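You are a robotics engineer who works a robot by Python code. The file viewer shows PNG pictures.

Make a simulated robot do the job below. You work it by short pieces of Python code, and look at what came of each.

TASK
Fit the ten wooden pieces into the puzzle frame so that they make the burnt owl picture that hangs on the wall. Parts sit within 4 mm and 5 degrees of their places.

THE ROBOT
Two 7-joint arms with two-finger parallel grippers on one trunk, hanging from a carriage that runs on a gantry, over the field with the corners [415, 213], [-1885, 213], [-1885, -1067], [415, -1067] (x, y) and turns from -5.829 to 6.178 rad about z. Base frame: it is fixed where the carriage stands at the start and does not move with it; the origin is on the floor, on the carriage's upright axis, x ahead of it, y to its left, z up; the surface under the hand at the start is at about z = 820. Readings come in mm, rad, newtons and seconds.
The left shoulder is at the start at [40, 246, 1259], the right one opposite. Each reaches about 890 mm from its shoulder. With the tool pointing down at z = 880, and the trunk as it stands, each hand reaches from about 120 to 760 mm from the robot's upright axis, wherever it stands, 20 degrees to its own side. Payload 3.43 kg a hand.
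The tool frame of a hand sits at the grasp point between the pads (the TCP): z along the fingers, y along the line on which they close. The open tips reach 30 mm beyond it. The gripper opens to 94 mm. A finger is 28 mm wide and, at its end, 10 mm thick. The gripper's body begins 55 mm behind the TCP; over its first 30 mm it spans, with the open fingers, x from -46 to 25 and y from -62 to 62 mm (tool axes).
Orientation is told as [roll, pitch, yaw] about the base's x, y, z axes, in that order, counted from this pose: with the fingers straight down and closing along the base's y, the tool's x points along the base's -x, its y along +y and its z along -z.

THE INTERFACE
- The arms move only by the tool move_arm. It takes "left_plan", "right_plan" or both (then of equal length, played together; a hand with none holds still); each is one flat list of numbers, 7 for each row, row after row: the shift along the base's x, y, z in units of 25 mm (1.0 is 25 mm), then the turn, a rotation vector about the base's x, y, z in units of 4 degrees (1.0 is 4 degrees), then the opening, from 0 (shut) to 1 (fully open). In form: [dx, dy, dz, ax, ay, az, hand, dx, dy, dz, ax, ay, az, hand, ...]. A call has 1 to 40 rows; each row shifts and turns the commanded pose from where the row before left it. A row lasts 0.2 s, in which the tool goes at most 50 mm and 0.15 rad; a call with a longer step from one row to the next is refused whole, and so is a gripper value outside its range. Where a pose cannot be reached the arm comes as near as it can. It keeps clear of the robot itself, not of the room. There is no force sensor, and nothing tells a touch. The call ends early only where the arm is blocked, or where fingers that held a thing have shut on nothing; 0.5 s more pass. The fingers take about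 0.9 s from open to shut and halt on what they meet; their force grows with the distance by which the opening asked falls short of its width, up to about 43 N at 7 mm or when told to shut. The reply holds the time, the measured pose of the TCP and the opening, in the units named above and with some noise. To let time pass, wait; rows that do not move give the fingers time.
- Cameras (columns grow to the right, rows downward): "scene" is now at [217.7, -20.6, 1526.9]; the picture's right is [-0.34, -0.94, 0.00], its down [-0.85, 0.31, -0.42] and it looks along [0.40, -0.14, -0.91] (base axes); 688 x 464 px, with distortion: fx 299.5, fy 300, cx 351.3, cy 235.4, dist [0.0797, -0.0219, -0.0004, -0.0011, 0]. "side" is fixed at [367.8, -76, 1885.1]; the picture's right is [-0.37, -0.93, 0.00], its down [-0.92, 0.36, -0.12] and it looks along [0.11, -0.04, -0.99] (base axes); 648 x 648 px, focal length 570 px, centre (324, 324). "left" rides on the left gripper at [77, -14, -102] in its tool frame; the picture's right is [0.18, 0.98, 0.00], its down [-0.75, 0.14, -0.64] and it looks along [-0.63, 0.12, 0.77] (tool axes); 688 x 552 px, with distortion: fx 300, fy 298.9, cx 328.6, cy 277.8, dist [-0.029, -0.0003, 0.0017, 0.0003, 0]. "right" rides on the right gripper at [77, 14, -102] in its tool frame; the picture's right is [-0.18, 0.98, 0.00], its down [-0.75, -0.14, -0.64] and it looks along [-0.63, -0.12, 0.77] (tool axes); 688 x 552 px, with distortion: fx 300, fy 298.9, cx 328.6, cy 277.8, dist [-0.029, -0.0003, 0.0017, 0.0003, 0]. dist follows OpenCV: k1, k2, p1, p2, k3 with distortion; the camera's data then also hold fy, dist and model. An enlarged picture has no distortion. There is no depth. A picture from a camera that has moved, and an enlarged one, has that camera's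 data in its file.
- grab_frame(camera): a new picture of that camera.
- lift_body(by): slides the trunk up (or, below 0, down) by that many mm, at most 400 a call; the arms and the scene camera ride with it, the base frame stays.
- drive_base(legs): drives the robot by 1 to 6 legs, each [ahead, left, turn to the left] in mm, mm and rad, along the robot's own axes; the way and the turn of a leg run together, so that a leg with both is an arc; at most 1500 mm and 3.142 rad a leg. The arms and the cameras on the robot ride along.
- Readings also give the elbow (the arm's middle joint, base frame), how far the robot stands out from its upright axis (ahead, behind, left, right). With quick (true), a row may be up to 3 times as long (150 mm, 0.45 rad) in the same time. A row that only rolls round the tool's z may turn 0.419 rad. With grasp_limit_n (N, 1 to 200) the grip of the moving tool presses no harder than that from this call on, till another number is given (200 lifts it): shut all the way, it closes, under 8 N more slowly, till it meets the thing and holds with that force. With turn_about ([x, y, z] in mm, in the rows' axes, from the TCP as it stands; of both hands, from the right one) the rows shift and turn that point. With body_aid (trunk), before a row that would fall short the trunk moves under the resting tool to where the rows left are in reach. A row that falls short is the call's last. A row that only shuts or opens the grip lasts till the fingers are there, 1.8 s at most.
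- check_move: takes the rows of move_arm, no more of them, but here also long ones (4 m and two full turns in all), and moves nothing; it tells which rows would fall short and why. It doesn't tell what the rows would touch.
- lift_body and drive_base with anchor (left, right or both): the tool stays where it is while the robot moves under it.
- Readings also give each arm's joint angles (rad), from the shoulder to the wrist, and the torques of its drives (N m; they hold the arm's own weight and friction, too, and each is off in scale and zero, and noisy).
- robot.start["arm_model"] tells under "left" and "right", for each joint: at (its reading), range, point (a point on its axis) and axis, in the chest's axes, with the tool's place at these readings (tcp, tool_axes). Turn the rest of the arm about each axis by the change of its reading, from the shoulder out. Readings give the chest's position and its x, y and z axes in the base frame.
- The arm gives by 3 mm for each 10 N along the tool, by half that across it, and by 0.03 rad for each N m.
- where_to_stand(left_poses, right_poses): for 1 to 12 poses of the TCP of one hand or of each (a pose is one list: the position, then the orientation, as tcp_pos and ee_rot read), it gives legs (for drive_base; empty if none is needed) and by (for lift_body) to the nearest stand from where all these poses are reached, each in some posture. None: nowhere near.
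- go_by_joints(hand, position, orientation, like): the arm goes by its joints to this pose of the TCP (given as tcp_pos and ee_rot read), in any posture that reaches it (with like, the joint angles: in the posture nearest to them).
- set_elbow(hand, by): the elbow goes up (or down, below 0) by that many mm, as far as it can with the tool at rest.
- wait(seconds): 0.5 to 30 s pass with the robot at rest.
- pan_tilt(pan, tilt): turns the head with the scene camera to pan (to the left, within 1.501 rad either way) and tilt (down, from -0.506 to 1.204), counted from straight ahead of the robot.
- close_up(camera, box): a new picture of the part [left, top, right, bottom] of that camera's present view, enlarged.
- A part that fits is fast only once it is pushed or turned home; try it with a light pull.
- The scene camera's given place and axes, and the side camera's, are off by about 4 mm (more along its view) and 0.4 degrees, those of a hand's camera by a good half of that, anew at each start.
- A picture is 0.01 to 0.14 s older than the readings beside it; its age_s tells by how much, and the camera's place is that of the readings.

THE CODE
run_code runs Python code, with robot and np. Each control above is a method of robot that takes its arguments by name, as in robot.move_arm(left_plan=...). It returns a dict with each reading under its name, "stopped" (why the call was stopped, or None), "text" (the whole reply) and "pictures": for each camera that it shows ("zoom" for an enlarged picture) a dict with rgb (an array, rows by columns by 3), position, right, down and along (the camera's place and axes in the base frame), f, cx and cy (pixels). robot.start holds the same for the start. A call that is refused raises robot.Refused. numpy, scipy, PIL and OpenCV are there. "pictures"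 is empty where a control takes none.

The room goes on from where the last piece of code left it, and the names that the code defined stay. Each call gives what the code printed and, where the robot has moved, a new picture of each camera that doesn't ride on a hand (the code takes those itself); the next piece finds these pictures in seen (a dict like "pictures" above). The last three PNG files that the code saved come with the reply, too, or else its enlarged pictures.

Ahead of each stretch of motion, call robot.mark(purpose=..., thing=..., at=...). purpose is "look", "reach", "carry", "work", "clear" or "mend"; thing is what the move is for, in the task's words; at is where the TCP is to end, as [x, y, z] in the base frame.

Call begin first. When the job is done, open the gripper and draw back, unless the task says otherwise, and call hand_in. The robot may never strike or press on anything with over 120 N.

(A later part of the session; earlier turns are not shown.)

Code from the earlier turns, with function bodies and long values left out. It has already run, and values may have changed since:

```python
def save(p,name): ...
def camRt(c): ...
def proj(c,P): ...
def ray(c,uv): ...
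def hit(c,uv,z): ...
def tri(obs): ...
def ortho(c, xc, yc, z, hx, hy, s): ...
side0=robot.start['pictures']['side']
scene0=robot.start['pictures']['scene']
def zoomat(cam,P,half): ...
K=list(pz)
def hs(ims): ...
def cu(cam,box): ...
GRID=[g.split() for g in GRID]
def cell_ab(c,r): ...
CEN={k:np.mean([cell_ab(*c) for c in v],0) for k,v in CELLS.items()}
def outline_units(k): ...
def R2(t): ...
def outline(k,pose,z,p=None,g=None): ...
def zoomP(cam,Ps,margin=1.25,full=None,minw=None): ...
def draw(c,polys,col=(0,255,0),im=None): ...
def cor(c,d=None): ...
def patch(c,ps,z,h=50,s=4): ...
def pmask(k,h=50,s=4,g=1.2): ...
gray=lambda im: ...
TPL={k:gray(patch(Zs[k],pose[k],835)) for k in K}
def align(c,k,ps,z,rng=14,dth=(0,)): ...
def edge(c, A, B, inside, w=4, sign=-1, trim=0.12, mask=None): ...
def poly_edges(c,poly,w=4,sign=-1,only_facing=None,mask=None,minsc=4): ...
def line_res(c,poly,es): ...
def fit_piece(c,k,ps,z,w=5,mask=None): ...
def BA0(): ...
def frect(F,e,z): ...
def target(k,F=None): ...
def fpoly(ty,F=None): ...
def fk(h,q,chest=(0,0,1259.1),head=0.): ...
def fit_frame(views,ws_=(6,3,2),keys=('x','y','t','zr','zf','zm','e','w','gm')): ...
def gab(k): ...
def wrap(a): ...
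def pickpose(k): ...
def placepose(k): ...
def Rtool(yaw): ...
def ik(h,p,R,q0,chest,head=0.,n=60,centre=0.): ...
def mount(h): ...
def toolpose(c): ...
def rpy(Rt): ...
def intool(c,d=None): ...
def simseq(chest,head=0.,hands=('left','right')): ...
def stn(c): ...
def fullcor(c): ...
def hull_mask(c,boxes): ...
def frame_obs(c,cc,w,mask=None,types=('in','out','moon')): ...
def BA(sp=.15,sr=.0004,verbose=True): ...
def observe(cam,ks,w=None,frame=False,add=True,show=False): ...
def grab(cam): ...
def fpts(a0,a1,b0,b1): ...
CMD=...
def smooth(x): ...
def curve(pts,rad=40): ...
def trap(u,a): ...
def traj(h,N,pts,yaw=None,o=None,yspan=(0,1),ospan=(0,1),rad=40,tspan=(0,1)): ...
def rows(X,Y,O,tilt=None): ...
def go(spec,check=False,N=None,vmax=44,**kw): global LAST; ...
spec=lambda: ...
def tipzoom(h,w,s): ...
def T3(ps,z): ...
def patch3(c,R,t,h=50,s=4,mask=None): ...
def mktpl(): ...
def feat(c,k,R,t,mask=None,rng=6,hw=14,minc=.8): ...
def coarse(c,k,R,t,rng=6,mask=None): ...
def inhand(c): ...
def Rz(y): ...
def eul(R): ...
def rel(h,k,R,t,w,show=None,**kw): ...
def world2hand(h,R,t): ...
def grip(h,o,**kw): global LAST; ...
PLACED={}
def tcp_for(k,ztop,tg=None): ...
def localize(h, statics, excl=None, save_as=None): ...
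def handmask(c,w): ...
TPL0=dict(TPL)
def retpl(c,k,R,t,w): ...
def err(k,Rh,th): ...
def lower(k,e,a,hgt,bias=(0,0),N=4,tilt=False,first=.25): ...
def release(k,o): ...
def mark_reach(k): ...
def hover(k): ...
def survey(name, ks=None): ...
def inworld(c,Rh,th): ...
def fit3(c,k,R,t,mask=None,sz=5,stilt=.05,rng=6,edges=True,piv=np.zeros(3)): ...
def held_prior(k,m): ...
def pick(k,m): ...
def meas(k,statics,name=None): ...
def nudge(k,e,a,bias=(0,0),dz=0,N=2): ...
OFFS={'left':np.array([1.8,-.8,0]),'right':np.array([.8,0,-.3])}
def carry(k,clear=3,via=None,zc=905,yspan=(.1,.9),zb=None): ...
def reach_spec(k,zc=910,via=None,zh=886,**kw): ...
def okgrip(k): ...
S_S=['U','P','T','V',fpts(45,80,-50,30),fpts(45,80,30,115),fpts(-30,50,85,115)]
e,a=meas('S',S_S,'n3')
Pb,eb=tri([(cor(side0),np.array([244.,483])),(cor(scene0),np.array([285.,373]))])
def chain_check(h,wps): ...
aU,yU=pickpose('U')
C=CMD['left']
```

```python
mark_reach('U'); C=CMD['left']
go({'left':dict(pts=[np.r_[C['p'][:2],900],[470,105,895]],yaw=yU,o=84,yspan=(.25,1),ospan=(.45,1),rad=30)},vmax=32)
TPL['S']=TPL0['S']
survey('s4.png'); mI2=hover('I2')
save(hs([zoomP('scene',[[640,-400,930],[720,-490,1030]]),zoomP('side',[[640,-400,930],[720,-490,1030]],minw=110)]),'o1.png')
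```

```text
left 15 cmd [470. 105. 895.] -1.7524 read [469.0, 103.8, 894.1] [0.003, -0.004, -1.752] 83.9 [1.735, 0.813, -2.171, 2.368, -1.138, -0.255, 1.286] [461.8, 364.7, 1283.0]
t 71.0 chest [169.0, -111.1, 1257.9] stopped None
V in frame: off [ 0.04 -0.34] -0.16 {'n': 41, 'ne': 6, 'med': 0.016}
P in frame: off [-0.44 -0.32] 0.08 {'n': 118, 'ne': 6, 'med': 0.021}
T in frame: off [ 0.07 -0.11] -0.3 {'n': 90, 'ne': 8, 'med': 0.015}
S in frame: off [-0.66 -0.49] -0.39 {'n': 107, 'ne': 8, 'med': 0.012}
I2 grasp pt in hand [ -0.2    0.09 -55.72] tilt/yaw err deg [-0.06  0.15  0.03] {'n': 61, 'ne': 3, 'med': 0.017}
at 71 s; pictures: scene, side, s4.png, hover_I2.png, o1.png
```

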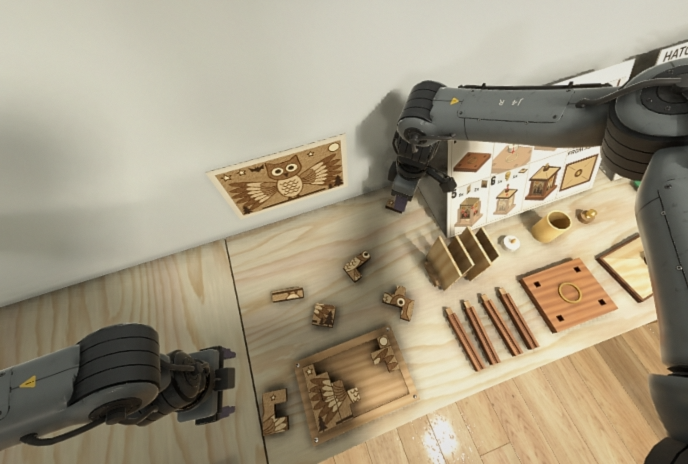

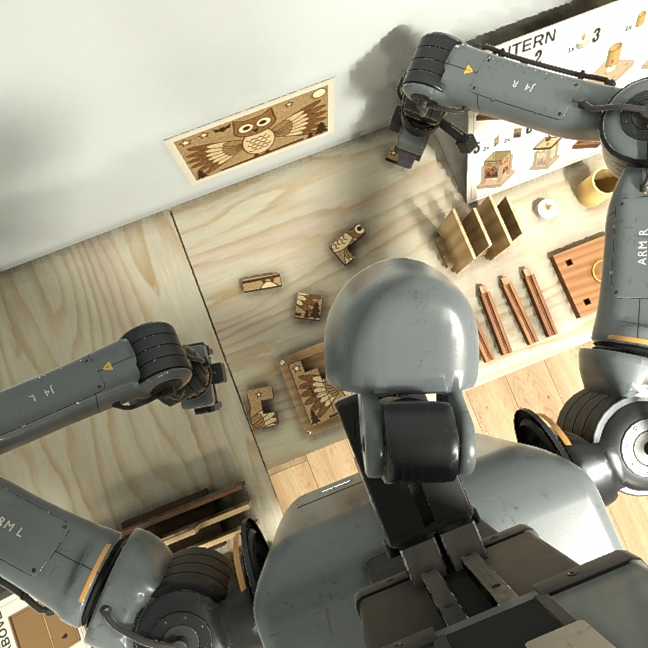

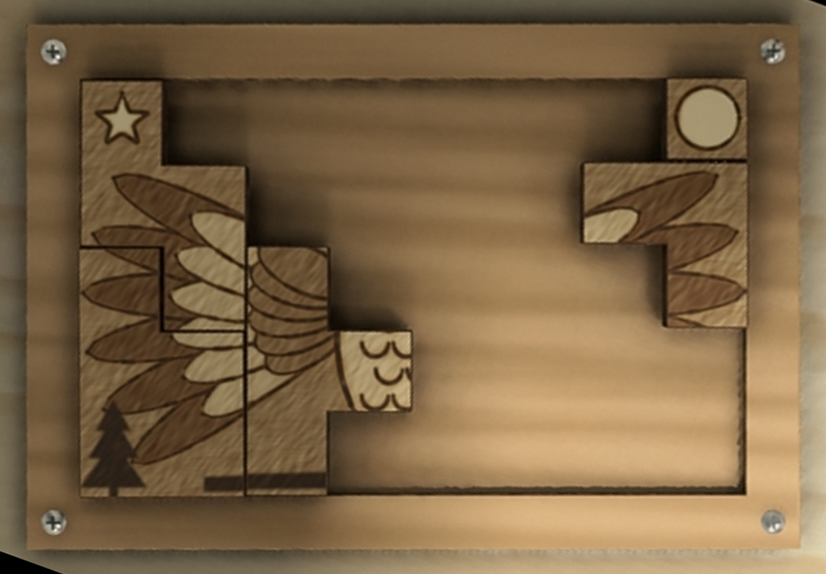

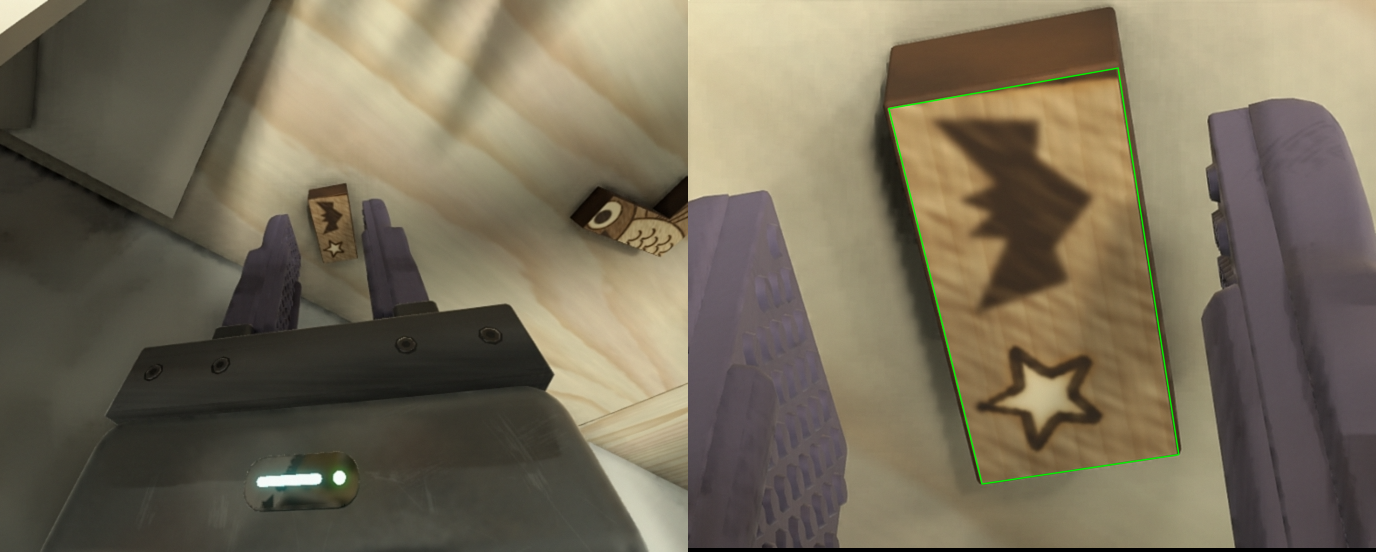

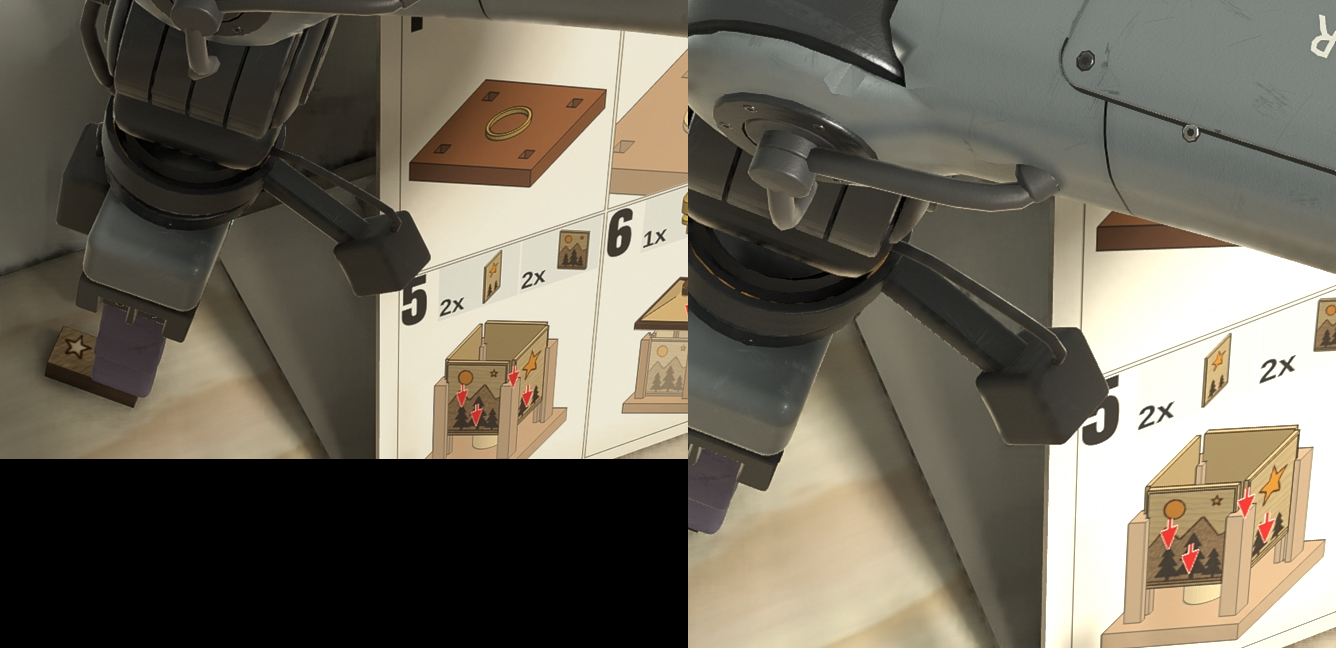

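```python
from scipy.optimize import minimize
def gaps(off):
    g=[];who=[]
    def disp(k,q):
        if k is None or k=='M': return np.zeros(2)
        d=off[k]; r=q-CEN[k]*24; return d[:2]+d[2]*np.array([-r[1],r[0]])
    for r_ in range(5):
        for c_ in range(8):
            k=GRID[r_][c_]
            for dc,dr in ((1,0),(-1,0),(0,1),(0,-1)):
                k2=GRID[r_+dr][c_+dc] if 0<=r_+dr<5 and 0<=c_+dc<8 else None
                if k2==k or (k2 and k2<k): continue
                n=np.array([-dr,-dc],float); m=cell_ab(c_,r_)*24+12*n
                for s in (-11.5,11.5):
                    q=m+s*n[::-1]; g.append((1 if k2 else .95)+n@(disp(k2,q)-disp(k,q))); who.append((k,k2))
    return np.array(g),who
def best(k):
    fixed={j:PLACED[j]-target(j) for j in PLACED if j!=k}; free=[j for j in K if j not in fixed]
    un=lambda x:{**fixed,**{j:x[3*i:3*i+3]*[1,1,1/30] for i,j in enumerate(free)}}
    x0=np.zeros(3*len(free)); g0,who=gaps(un(x0)); A=np.array([gaps(un(e_))[0]-g0 for e_ in np.eye(len(x0))]).T
    s=minimize(lambda x:np.exp(-3*(g0+A@x)).sum(),x0); o=un(s.x); g=g0+A@s.x
    print('best',{j:(o[j][:2].round(2).tolist(),round(float(np.degrees(o[j][2])),2),round(float(min(v for v,w in zip(g,who) if j in w)),2)) for j in free}); return o[k]
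BI=best('I2')
pick('I2',mI2); okgrip('I2')
carry('I2',clear=3,yspan=(.3,.9))
S_I=['S','T','P','V','O',fpts(45,80,-50,30),fpts(45,80,30,115),fpts(-80,-45,-50,30)]
e,a=meas('I2',S_I,'o2')
```

```text
best {'U': ([0.01, -0.24], 0.05, 0.77), 'I3': ([0.01, 0.01], -0.05, 0.89), 'O': ([0.04, -0.01], -0.07, 0.87), 'I2': ([-0.12, -0.52], 0.15, 0.76), 'L': ([0.0, -0.19], -0.16, 0.87), 'F': ([-0.02, -0.34], -0.1, 0.78)}
right 5 cmd [ 730.82 -390.67  856.78] 0.8133 read [731.3, -391.6, 855.2] [0.005, 0.004, 0.811] 35.8 [1.625, 0.559, -2.15, 1.318, -1.047, 0.178, 1.548] [512.0, -517.6, 1259.0]
t 72.4 chest [169.0, -111.2, 1257.9] stopped None
opening 22.5 t 73.7 None
I2 grasp pt in hand [  0.07   0.17 -21.5 ] tilt/yaw err deg [-0.09  0.11 -0.04] {'n': 31, 'ne': 1, 'med': 0.045}
right 21 cmd [432.96 -98.21 880.67] 1.5716 read [432.5, -98.1, 881.5] [0.004, 0.0, 1.571] 22.5 [1.616, 0.007, -1.998, 2.082, -1.173, -0.162, 2.03] [548.4, -332.0, 1261.6]
t 78.4 chest [170.5, -110.1, 1259.6] stopped None
I2 grasp pt in hand [  0.02   0.07 -21.5 ] tilt/yaw err deg [-0.36  0.12  0.08] {'n': 39, 'ne': 2, 'med': 0.035}
   S [ 0.73  0.49 -0.62] {'n': 14, 'ne': 4, 'med': 0.023}
   T [ 0.67  0.59 -0.66] {'n': 88, 'ne': 8, 'med': 0.016}
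   P [ 0.6   0.77 -0.87] {'n': 119, 'ne': 3, 'med': 0.014}
   V [ 0.61  0.68 -0.58] {'n': 0, 'ne': 3, 'med': 0.001}
   O [ 0.73  0.63 -0.64] {'n': 145, 'ne': 3, 'med': 0.017}
  resid [('S', 0.7), ('T', 0.3), ('P', 0.2), ('O', 0.2)] [('in', [3], [0.04, 0.0]), ('out', [3], [0.09, -0.03]), ('in', [1], [0.28, 0.32])]
  hand [433.13 -98.63 880.85] - cmd [ 0.17 -0.42  0.18] rot err deg [-0.09  0.1  -0.01] read-cmd [-0.5  0.1  0.8]
I2 offset from place [-0.6  -0.5  17.46] deg [-0.21 -0.26  0.11]
at 78 s; pictures: scene, side, held_I2.png, o2a.png, o2b.png
```

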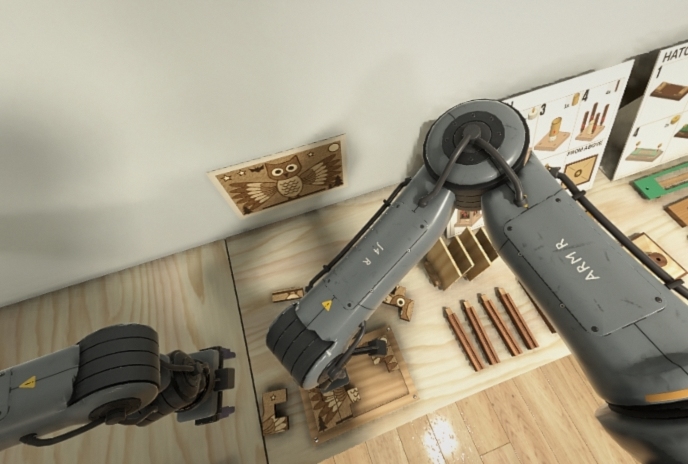

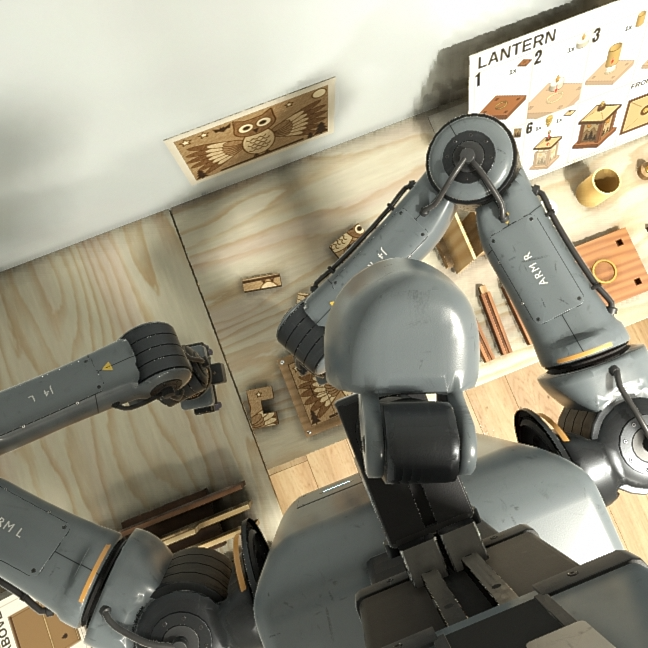

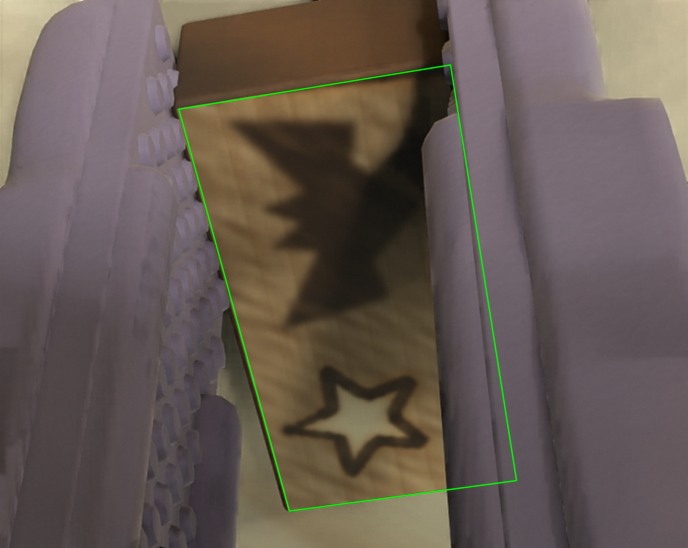

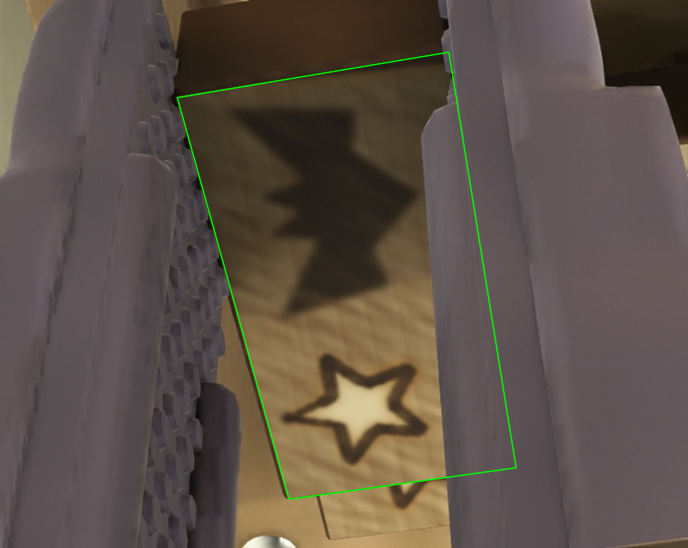

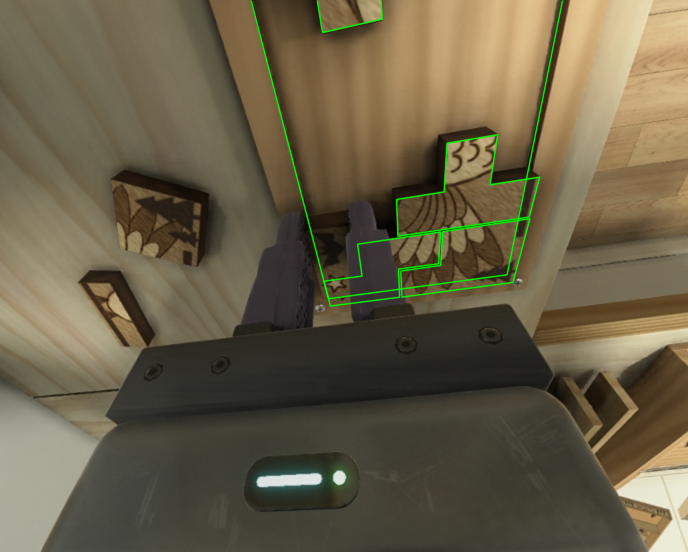

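```python
lower('I2',e,a,6.2,bias=(-.2,-.75),N=4,first=.15)
e,a=meas('I2',S_I,'o3')
```

```text
right 4 cmd [433.33 -98.46 869.42] 1.5698 read [432.3, -97.9, 869.1] [0.004, 0.002, 1.571] 22.5 [1.593, 0.002, -2.019, 2.061, -1.162, -0.182, 2.014] [552.2, -329.8, 1252.2]
t 79.4 chest [170.5, -110.1, 1259.5] stopped None
I2 grasp pt in hand [ -0.01   0.06 -21.5 ] tilt/yaw err deg [-0.47 -0.37  0.08] {'n': 39, 'ne': 2, 'med': 0.04}
   S [1.01 0.6  0.08] {'n': 14, 'ne': 4, 'med': 0.019}
   T [0.9  0.52 0.05] {'n': 88, 'ne': 8, 'med': 0.016}
   P [ 0.85  0.68 -0.14] {'n': 77, 'ne': 3, 'med': 0.015}
   V [ 0.91  0.61 -0.01] {'n': 0, 'ne': 3, 'med': 0.0}
   O [0.95 0.61 0.15] {'n': 145, 'ne': 3, 'med': 0.017}
  resid [('S', 0.9), ('T', 0.3), ('P', 0.2), ('O', 0.2)] [('in', [3], [0.05, 0.0]), ('out', [3], [0.11, -0.02]), ('in', [1], [0.29, 0.33])]
  hand [433.39 -98.82 869.32] - cmd [ 0.06 -0.37 -0.1 ] rot err deg [-0.16  0.11  0.09] read-cmd [-1.   0.6 -0.3]
I2 offset from place [-0.33 -0.75  6.04] deg [ 0.21 -0.36  0.09]
at 79 s; pictures: scene, side, o3a.png, o3b.png
```

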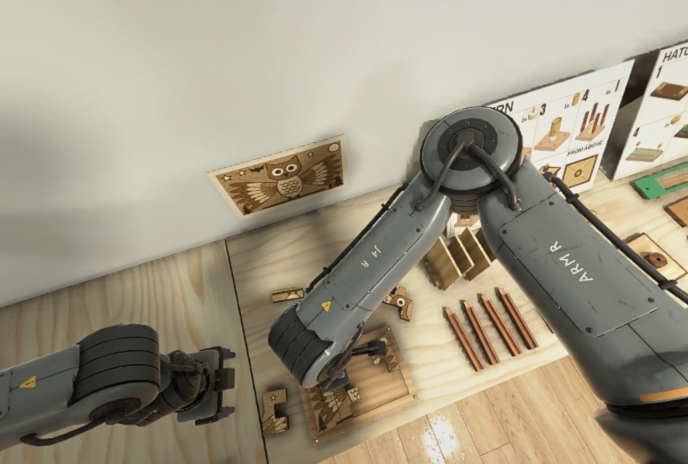

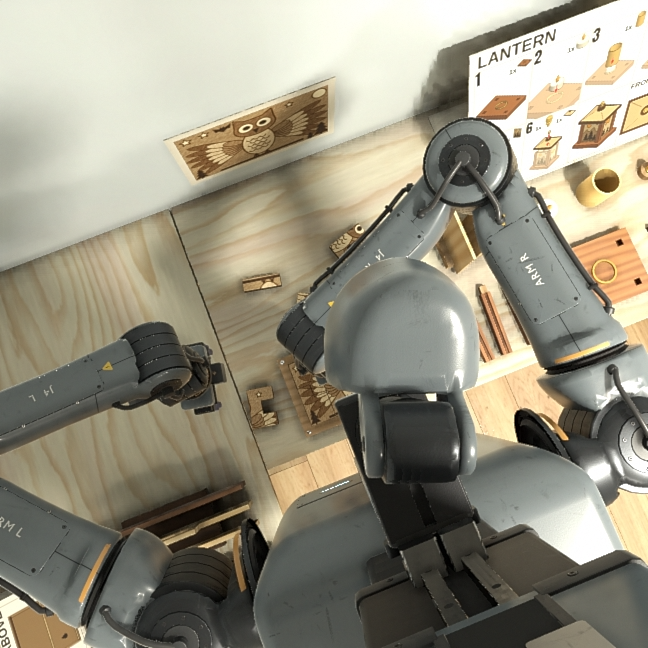

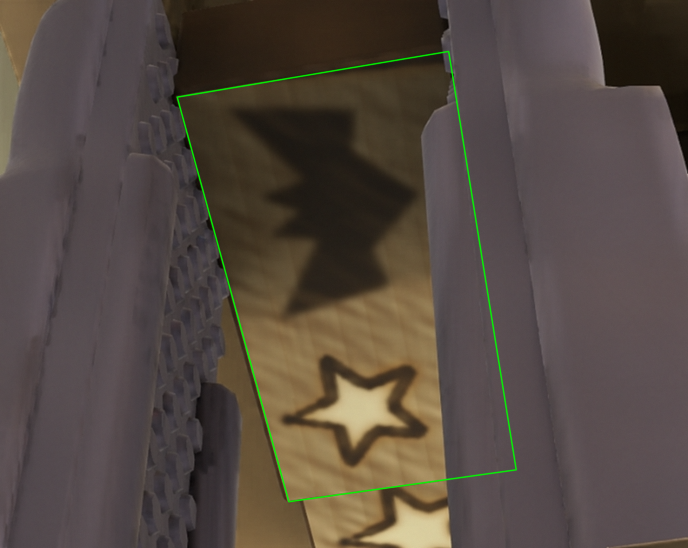

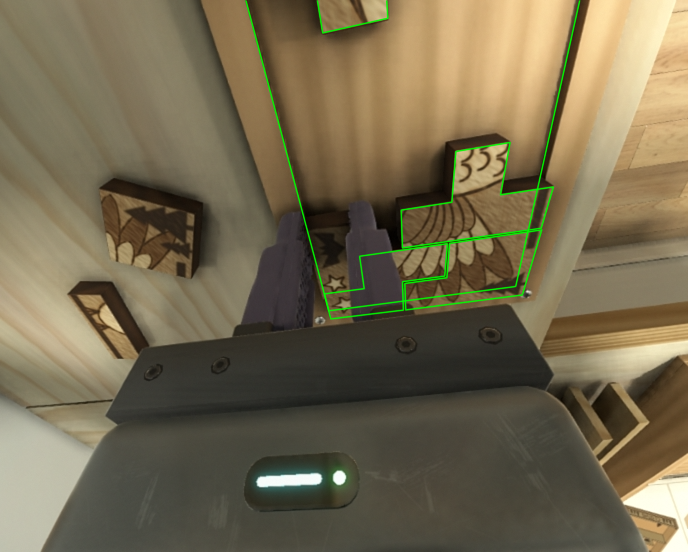

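```python
lower('I2',e,a,.2,bias=(0.,-.5),N=3,first=.1)
e,a=meas('I2',S_I,'o4')
```

```text
right 3 cmd [433.64 -98.21 863.58] 1.5682 read [432.7, -99.6, 863.3] [0.004, 0.002, 1.571] 22.5 [1.583, 0.0, -2.03, 2.051, -1.155, -0.194, 2.004] [547.9, -329.3, 1249.0]
t 80.3 chest [170.5, -110.1, 1259.5] stopped None
I2 grasp pt in hand [ -0.01   0.09 -21.5 ] tilt/yaw err deg [-0.26 -0.45  0.04] {'n': 39, 'ne': 2, 'med': 0.034}
   S [ 0.31 -0.29  0.26] {'n': 15, 'ne': 4, 'med': 0.021}
   T [ 0.14 -0.31  0.25] {'n': 88, 'ne': 8, 'med': 0.015}
   P [ 0.11 -0.08  0.06] {'n': 53, 'ne': 3, 'med': 0.015}
   V [-0.05 -0.28  0.15] {'n': 0, 'ne': 3, 'med': 0.0}
   O [ 0.17 -0.5   0.31] {'n': 145, 'ne': 3, 'med': 0.017}
  resid [('S', 0.9), ('T', 0.3), ('P', 0.2), ('O', 0.2)] [('in', [3], [0.04, -0.0]), ('out', [3], [0.1, -0.01]), ('in', [1], [0.34, 0.35])]
  hand [433.72 -98.84 863.53] - cmd [ 0.09 -0.63 -0.04] rot err deg [-0.15  0.07  0.17] read-cmd [-0.9 -1.4 -0.3]
I2 offset from place [ 0.   -0.76  0.28] deg [ 0.31 -0.19  0.05]
at 80 s; pictures: scene, side, o4a.png, o4b.png
```

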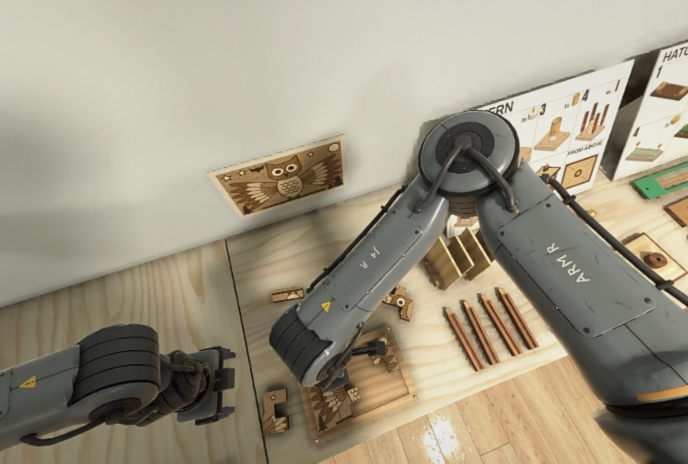

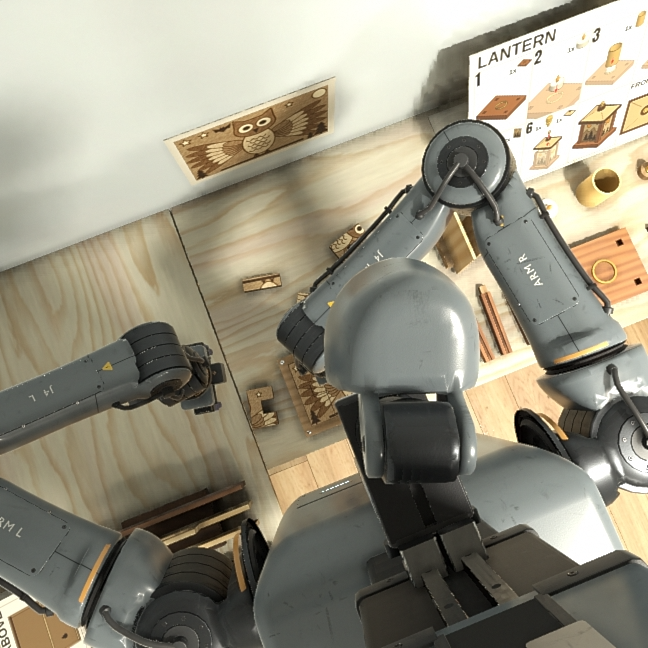

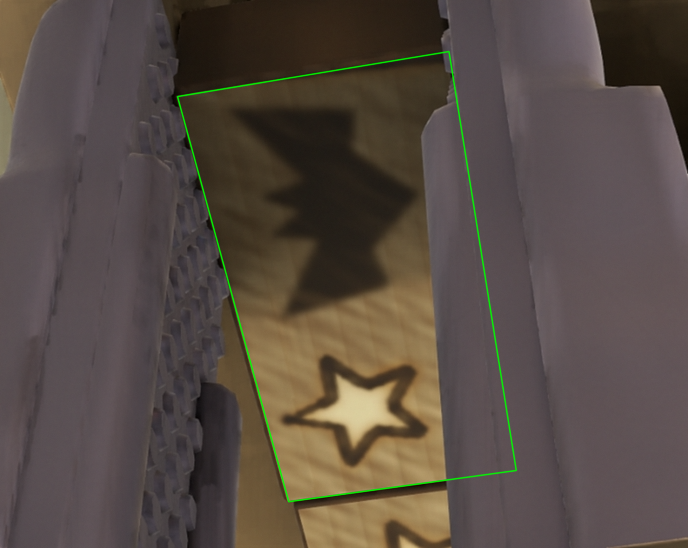

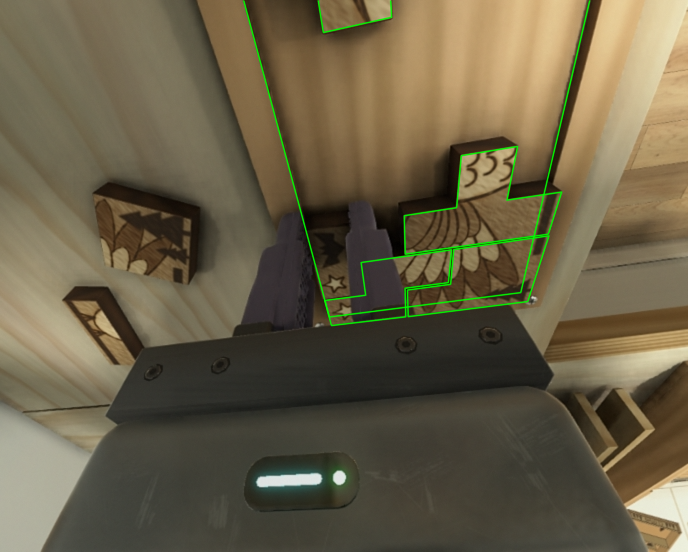

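```python
release('I2',35)
mark_reach('F'); go({'right':reach_spec('F',zc=905,o=35,yspan=(.22,.85))},vmax=32)
TPL['I2']=TPL0['I2']
survey('s5.png'); mF=hover('F'); BF=best('F')
```

```text
opening 35.3 t 81.1 None
right 12 cmd [ 465.66 -284.08  886.  ] 2.5019 read [466.9, -283.7, 885.7] [0.003, -0.002, 2.499] 35.3 [1.733, 0.62, -2.189, 2.337, -1.089, -0.25, 0.682] [497.2, -535.5, 1288.4]
t 84.0 chest [169.3, -111.0, 1258.4] stopped None
V in frame: off [ 0.04 -0.35] -0.16 {'n': 41, 'ne': 6, 'med': 0.016}
P in frame: off [-0.51 -0.35] 0.11 {'n': 118, 'ne': 6, 'med': 0.021}
T in frame: off [ 0.04 -0.17] -0.27 {'n': 89, 'ne': 8, 'med': 0.018}
S in frame: off [-0.67 -0.33] -0.27 {'n': 109, 'ne': 8, 'med': 0.012}
I2 in frame: off [-0.01 -0.58] 0.09 {'n': 64, 'ne': 3, 'med': 0.012}
F grasp pt in hand [  0.46  -0.04 -52.67] tilt/yaw err deg [-0.07  0.07  0.19] {'n': 100, 'ne': 9, 'med': 0.028}
best {'U': ([0.0, -0.25], 0.06, 0.77), 'I3': ([0.01, -0.04], -0.03, 0.88), 'O': ([0.03, -0.03], -0.06, 0.86), 'L': ([-0.0, -0.2], -0.14, 0.86), 'F': ([-0.01, -0.33], -0.12, 0.75)}
at 84 s; pictures: scene, side, s5.png, hover_F.png
```

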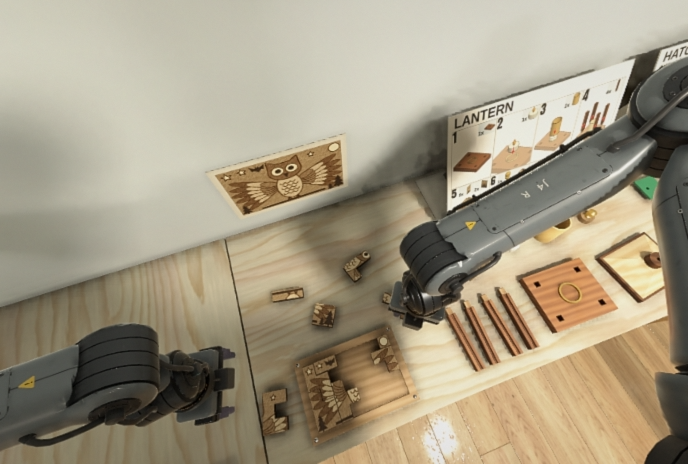

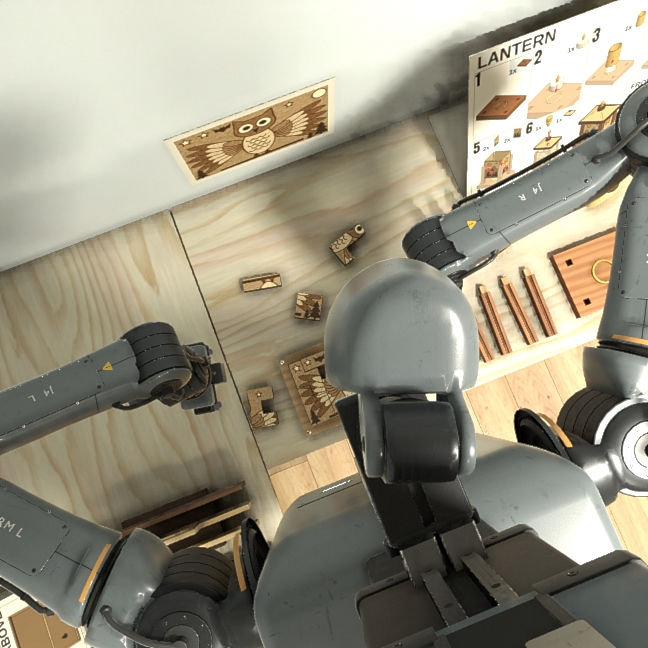

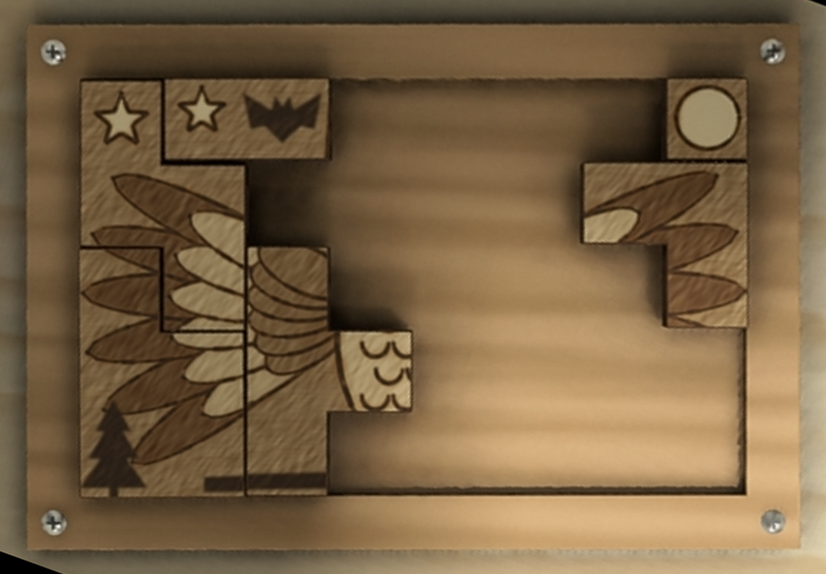

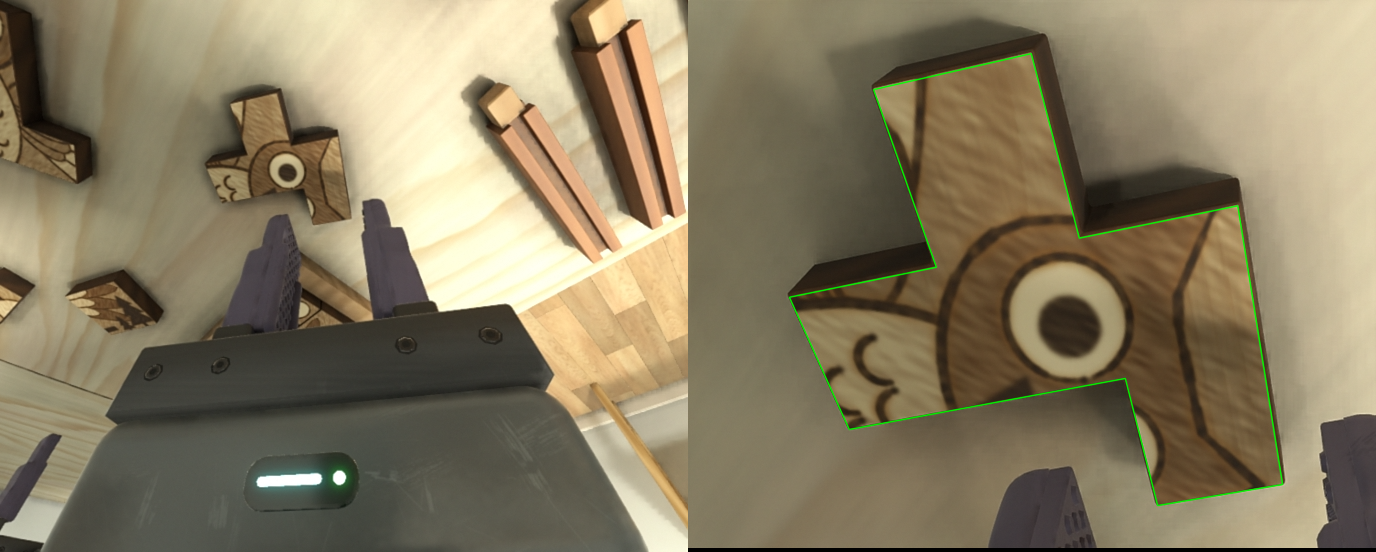

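```python
pick('F',mF); okgrip('F')
OFFS['right']=np.array([.6,-.3,0])
carry('F',clear=3,zc=900,yspan=(.15,.9))
S_F=['S','T','I2','V','M','O',fpts(45,80,-50,30),fpts(45,80,30,115),fpts(-80,-45,-50,30)]
e,a=meas('F',S_F,'p1')
```

```text
right 4 cmd [ 465.32 -283.77  855.83] 2.5053 read [464.0, -284.0, 855.1] [0.001, -0.001, 2.507] 35.3 [1.655, 0.602, -2.217, 2.278, -1.051, -0.316, 0.627] [501.6, -529.6, 1263.7]
t 85.3 chest [169.3, -111.0, 1258.4] stopped None
opening 22.7 t 86.7 None
F grasp pt in hand [ -0.55  -0.12 -21.92] tilt/yaw err deg [0.03 0.18 0.21] {'n': 83, 'ne': 8, 'med': 0.031}
right 23 cmd [ 433.12 -146.39  880.69] -1.5743 read [431.3, -146.6, 882.7] [0.0, 0.006, -1.575] 22.3 [1.749, 0.08, -2.143, 2.215, -1.005, -0.176, -1.108] [548.9, -359.2, 1302.0]
t 91.4 chest [169.4, -110.5, 1257.9] stopped None
F grasp pt in hand [ -0.53  -0.13 -21.93] tilt/yaw err deg [0.05 0.18 0.18] {'n': 87, 'ne': 7, 'med': 0.027}
   S [ 0.24 -0.01  0.31] {'n': 51, 'ne': 4, 'med': 0.02}
   T [0.07 0.01 0.01] {'n': 55, 'ne': 6, 'med': 0.026}
   I2 [0.19 0.04 0.18] {'n': 61, 'ne': 3, 'med': 0.035}
   V [ 0.08 -0.05 -0.  ] {'n': 0, 'ne': 2, 'med': 0.0}
   M [ 0.29 -0.27  0.  ] {'n': 0, 'ne': 2, 'med': 0.004}
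   O [0.06 0.16 0.55] {'n': 146, 'ne': 3, 'med': 0.022}
  resid [('S', 0.6), ('T', 0.4), ('I2', 0.4), ('O', 0.2)] [('in', [3], [0.18, -0.08]), ('in', [1, 3], [0.16, 0.04, -0.09, -0.09]), ('out', [3], [0.09, 0.08])]
  hand [ 433.11 -146.61  881.51] - cmd [-0.01 -0.22  0.82] rot err deg [ 0.28  0.02 -0.03] read-cmd [-1.8 -0.2  2. ]
F offset from place [-0.59  0.19 17.95] deg [ 0.46 -0.03 -0.05]
at 91 s; pictures: scene, side, held_F.png, p1a.png, p1b.png
```

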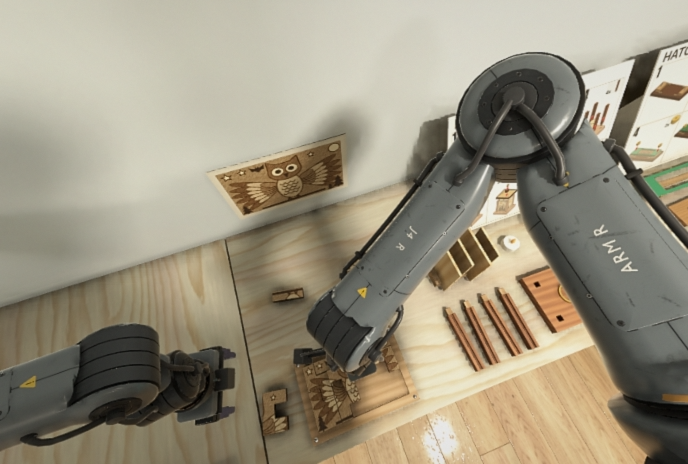

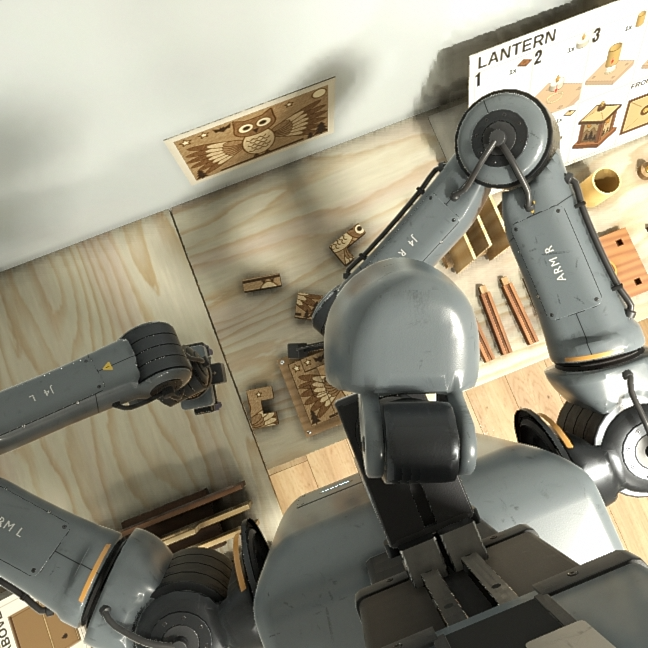

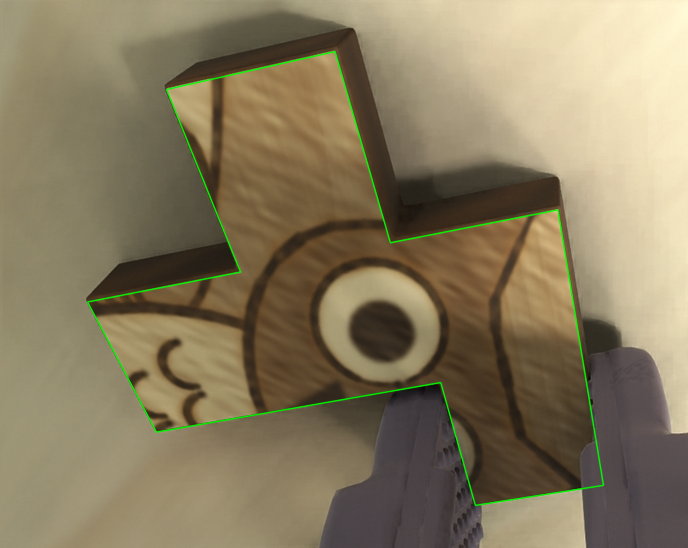

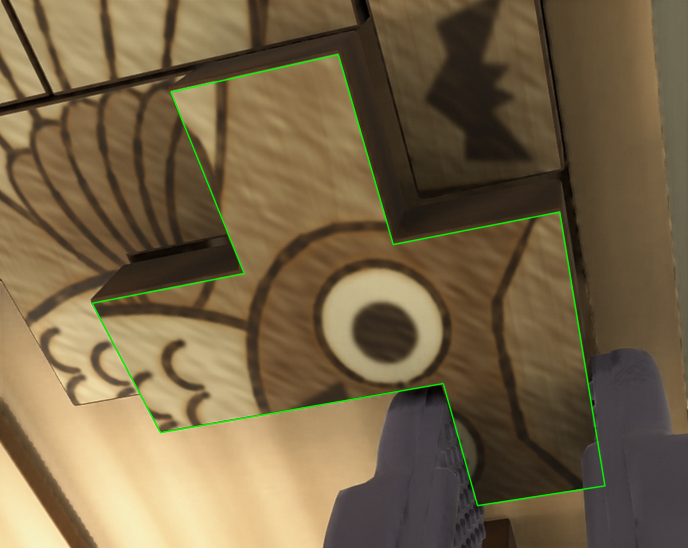

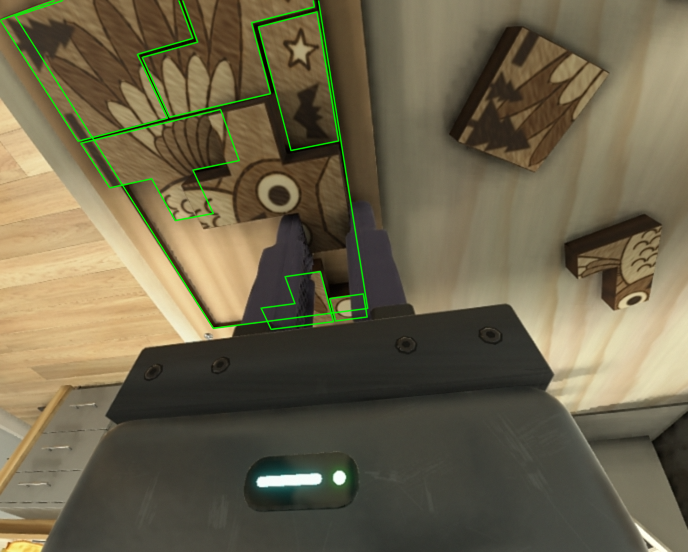

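```python
lower('F',e,a,6.5,bias=(0,-.8),N=5,first=.1)
S_F=['S','T','I2','O',fpts(45,80,-50,30),fpts(45,80,30,115),fpts(-80,-45,-50,30)]
e,a=meas('F',S_F,'p2')
```

```text
right 5 cmd [ 433.74 -147.36  869.23] -1.5734 read [432.8, -146.9, 870.4] [0.001, 0.004, -1.579] 22.3 [1.723, 0.077, -2.166, 2.196, -0.995, -0.201, -1.126] [548.7, -358.6, 1294.3]
t 92.8 chest [169.4, -110.5, 1257.9] stopped None
F grasp pt in hand [ -0.53  -0.12 -21.92] tilt/yaw err deg [0.04 0.19 0.17] {'n': 84, 'ne': 7, 'med': 0.031}
   S [0.51 0.42 0.98] {'n': 49, 'ne': 6, 'med': 0.026}
   T [0.51 0.3  1.18] {'n': 72, 'ne': 5, 'med': 0.022}
   I2 [0.92 0.54 0.83] {'n': 62, 'ne': 3, 'med': 0.026}
   O [0.39 0.27 0.98] {'n': 146, 'ne': 3, 'med': 0.021}
  resid [('S', 0.9), ('T', 0.6), ('I2', 4.1), ('O', 0.4)] [('in', [3], [-0.11, -0.16]), ('in', [1, 3], [0.07, -0.05, -0.09, -0.17]), ('out', [3], [0.12, -0.1]), ('in', [1], [0.19, 0.06])]
  hand [ 433.44 -147.84  869.81] - cmd [-0.31 -0.48  0.58] rot err deg [ 0.31 -0.07 -0.15] read-cmd [-0.9  0.5  1.2]
F offset from place [-0.19 -1.    6.27] deg [ 0.5  -0.11 -0.13]
at 93 s; pictures: scene, side, p2a.png, p2b.png
```

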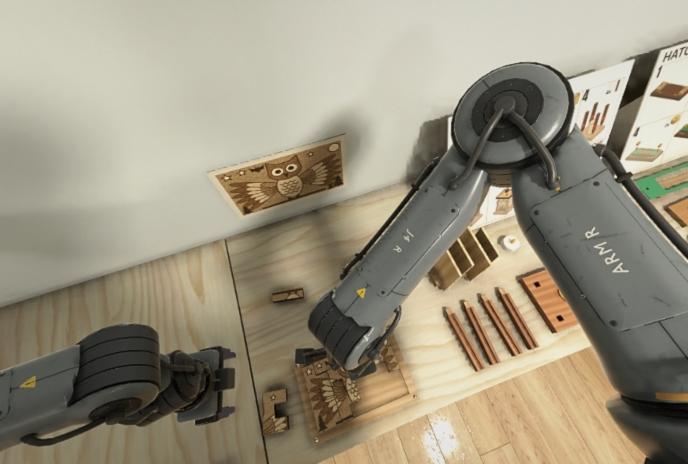

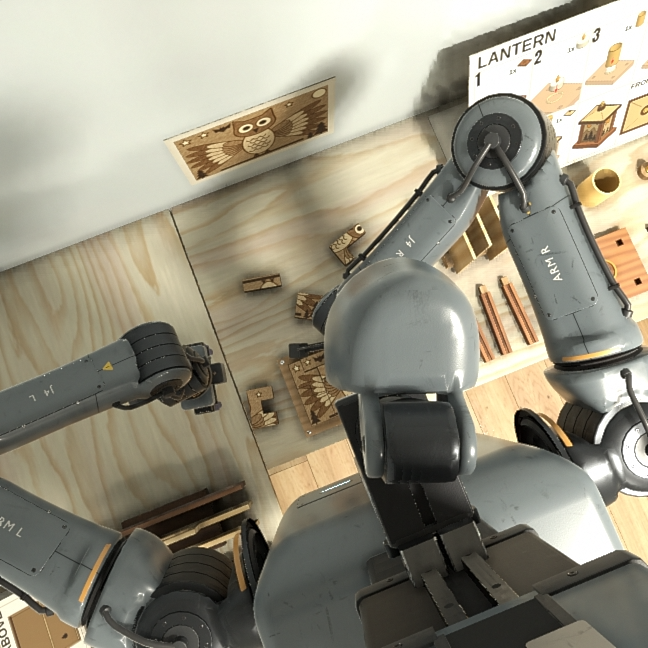

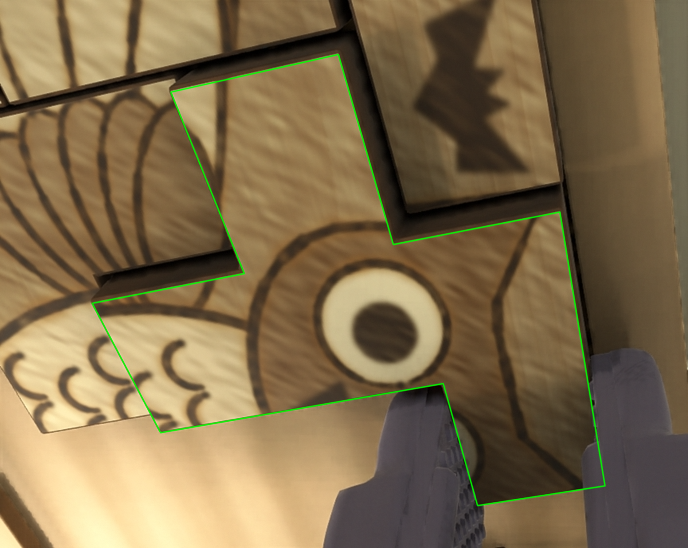

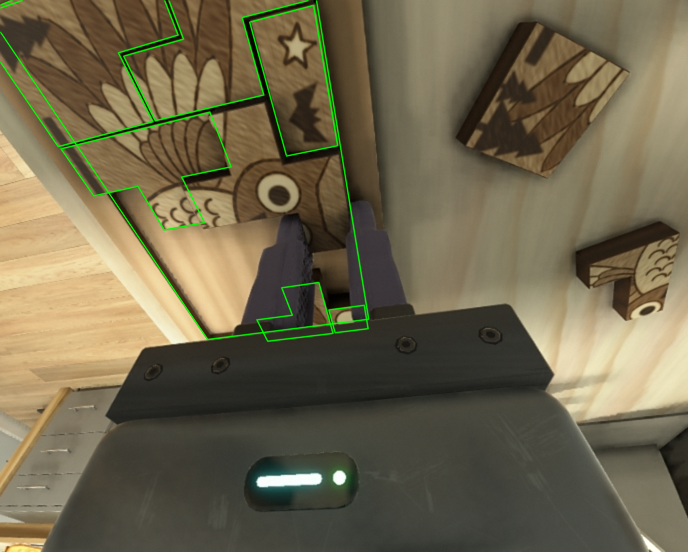

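```python
lower('F',e,a,.1,bias=(-.15,0.),N=3,first=.1)
S_F.remove('I2')
e,a=meas('F',S_F,'p3')
```

```text
right 3 cmd [ 433.85 -146.31  863.07] -1.5711 read [433.8, -145.4, 863.0] [-0.001, 0.006, -1.575] 22.3 [1.709, 0.072, -2.175, 2.18, -0.99, -0.208, -1.138] [549.0, -357.6, 1288.0]
t 93.6 chest [169.4, -110.4, 1257.9] stopped None
F grasp pt in hand [ -0.55  -0.12 -21.94] tilt/yaw err deg [0.02 0.33 0.15] {'n': 85, 'ne': 8, 'med': 0.035}
   S [ 0.96  0.06 -0.33] {'n': 49, 'ne': 6, 'med': 0.026}
   T [ 0.93 -0.17 -0.43] {'n': 86, 'ne': 6, 'med': 0.018}
   O [ 0.82 -0.42 -0.36] {'n': 146, 'ne': 3, 'med': 0.021}
  resid [('S', 3.1), ('T', 1.5), ('O', 0.4)] [('in', [1], [0.22, 0.08]), ('out', [3], [0.3, 0.21])]
  hand [ 434.31 -146.56  863.76] - cmd [ 0.46 -0.24  0.69] rot err deg [ 0.23  0.14 -0.16] read-cmd [-0.1  0.9 -0.1]
F offset from place [0.55 0.23 0.29] deg [ 0.55  0.12 -0.03]
at 94 s; pictures: scene, side, p3a.png, p3b.png
```

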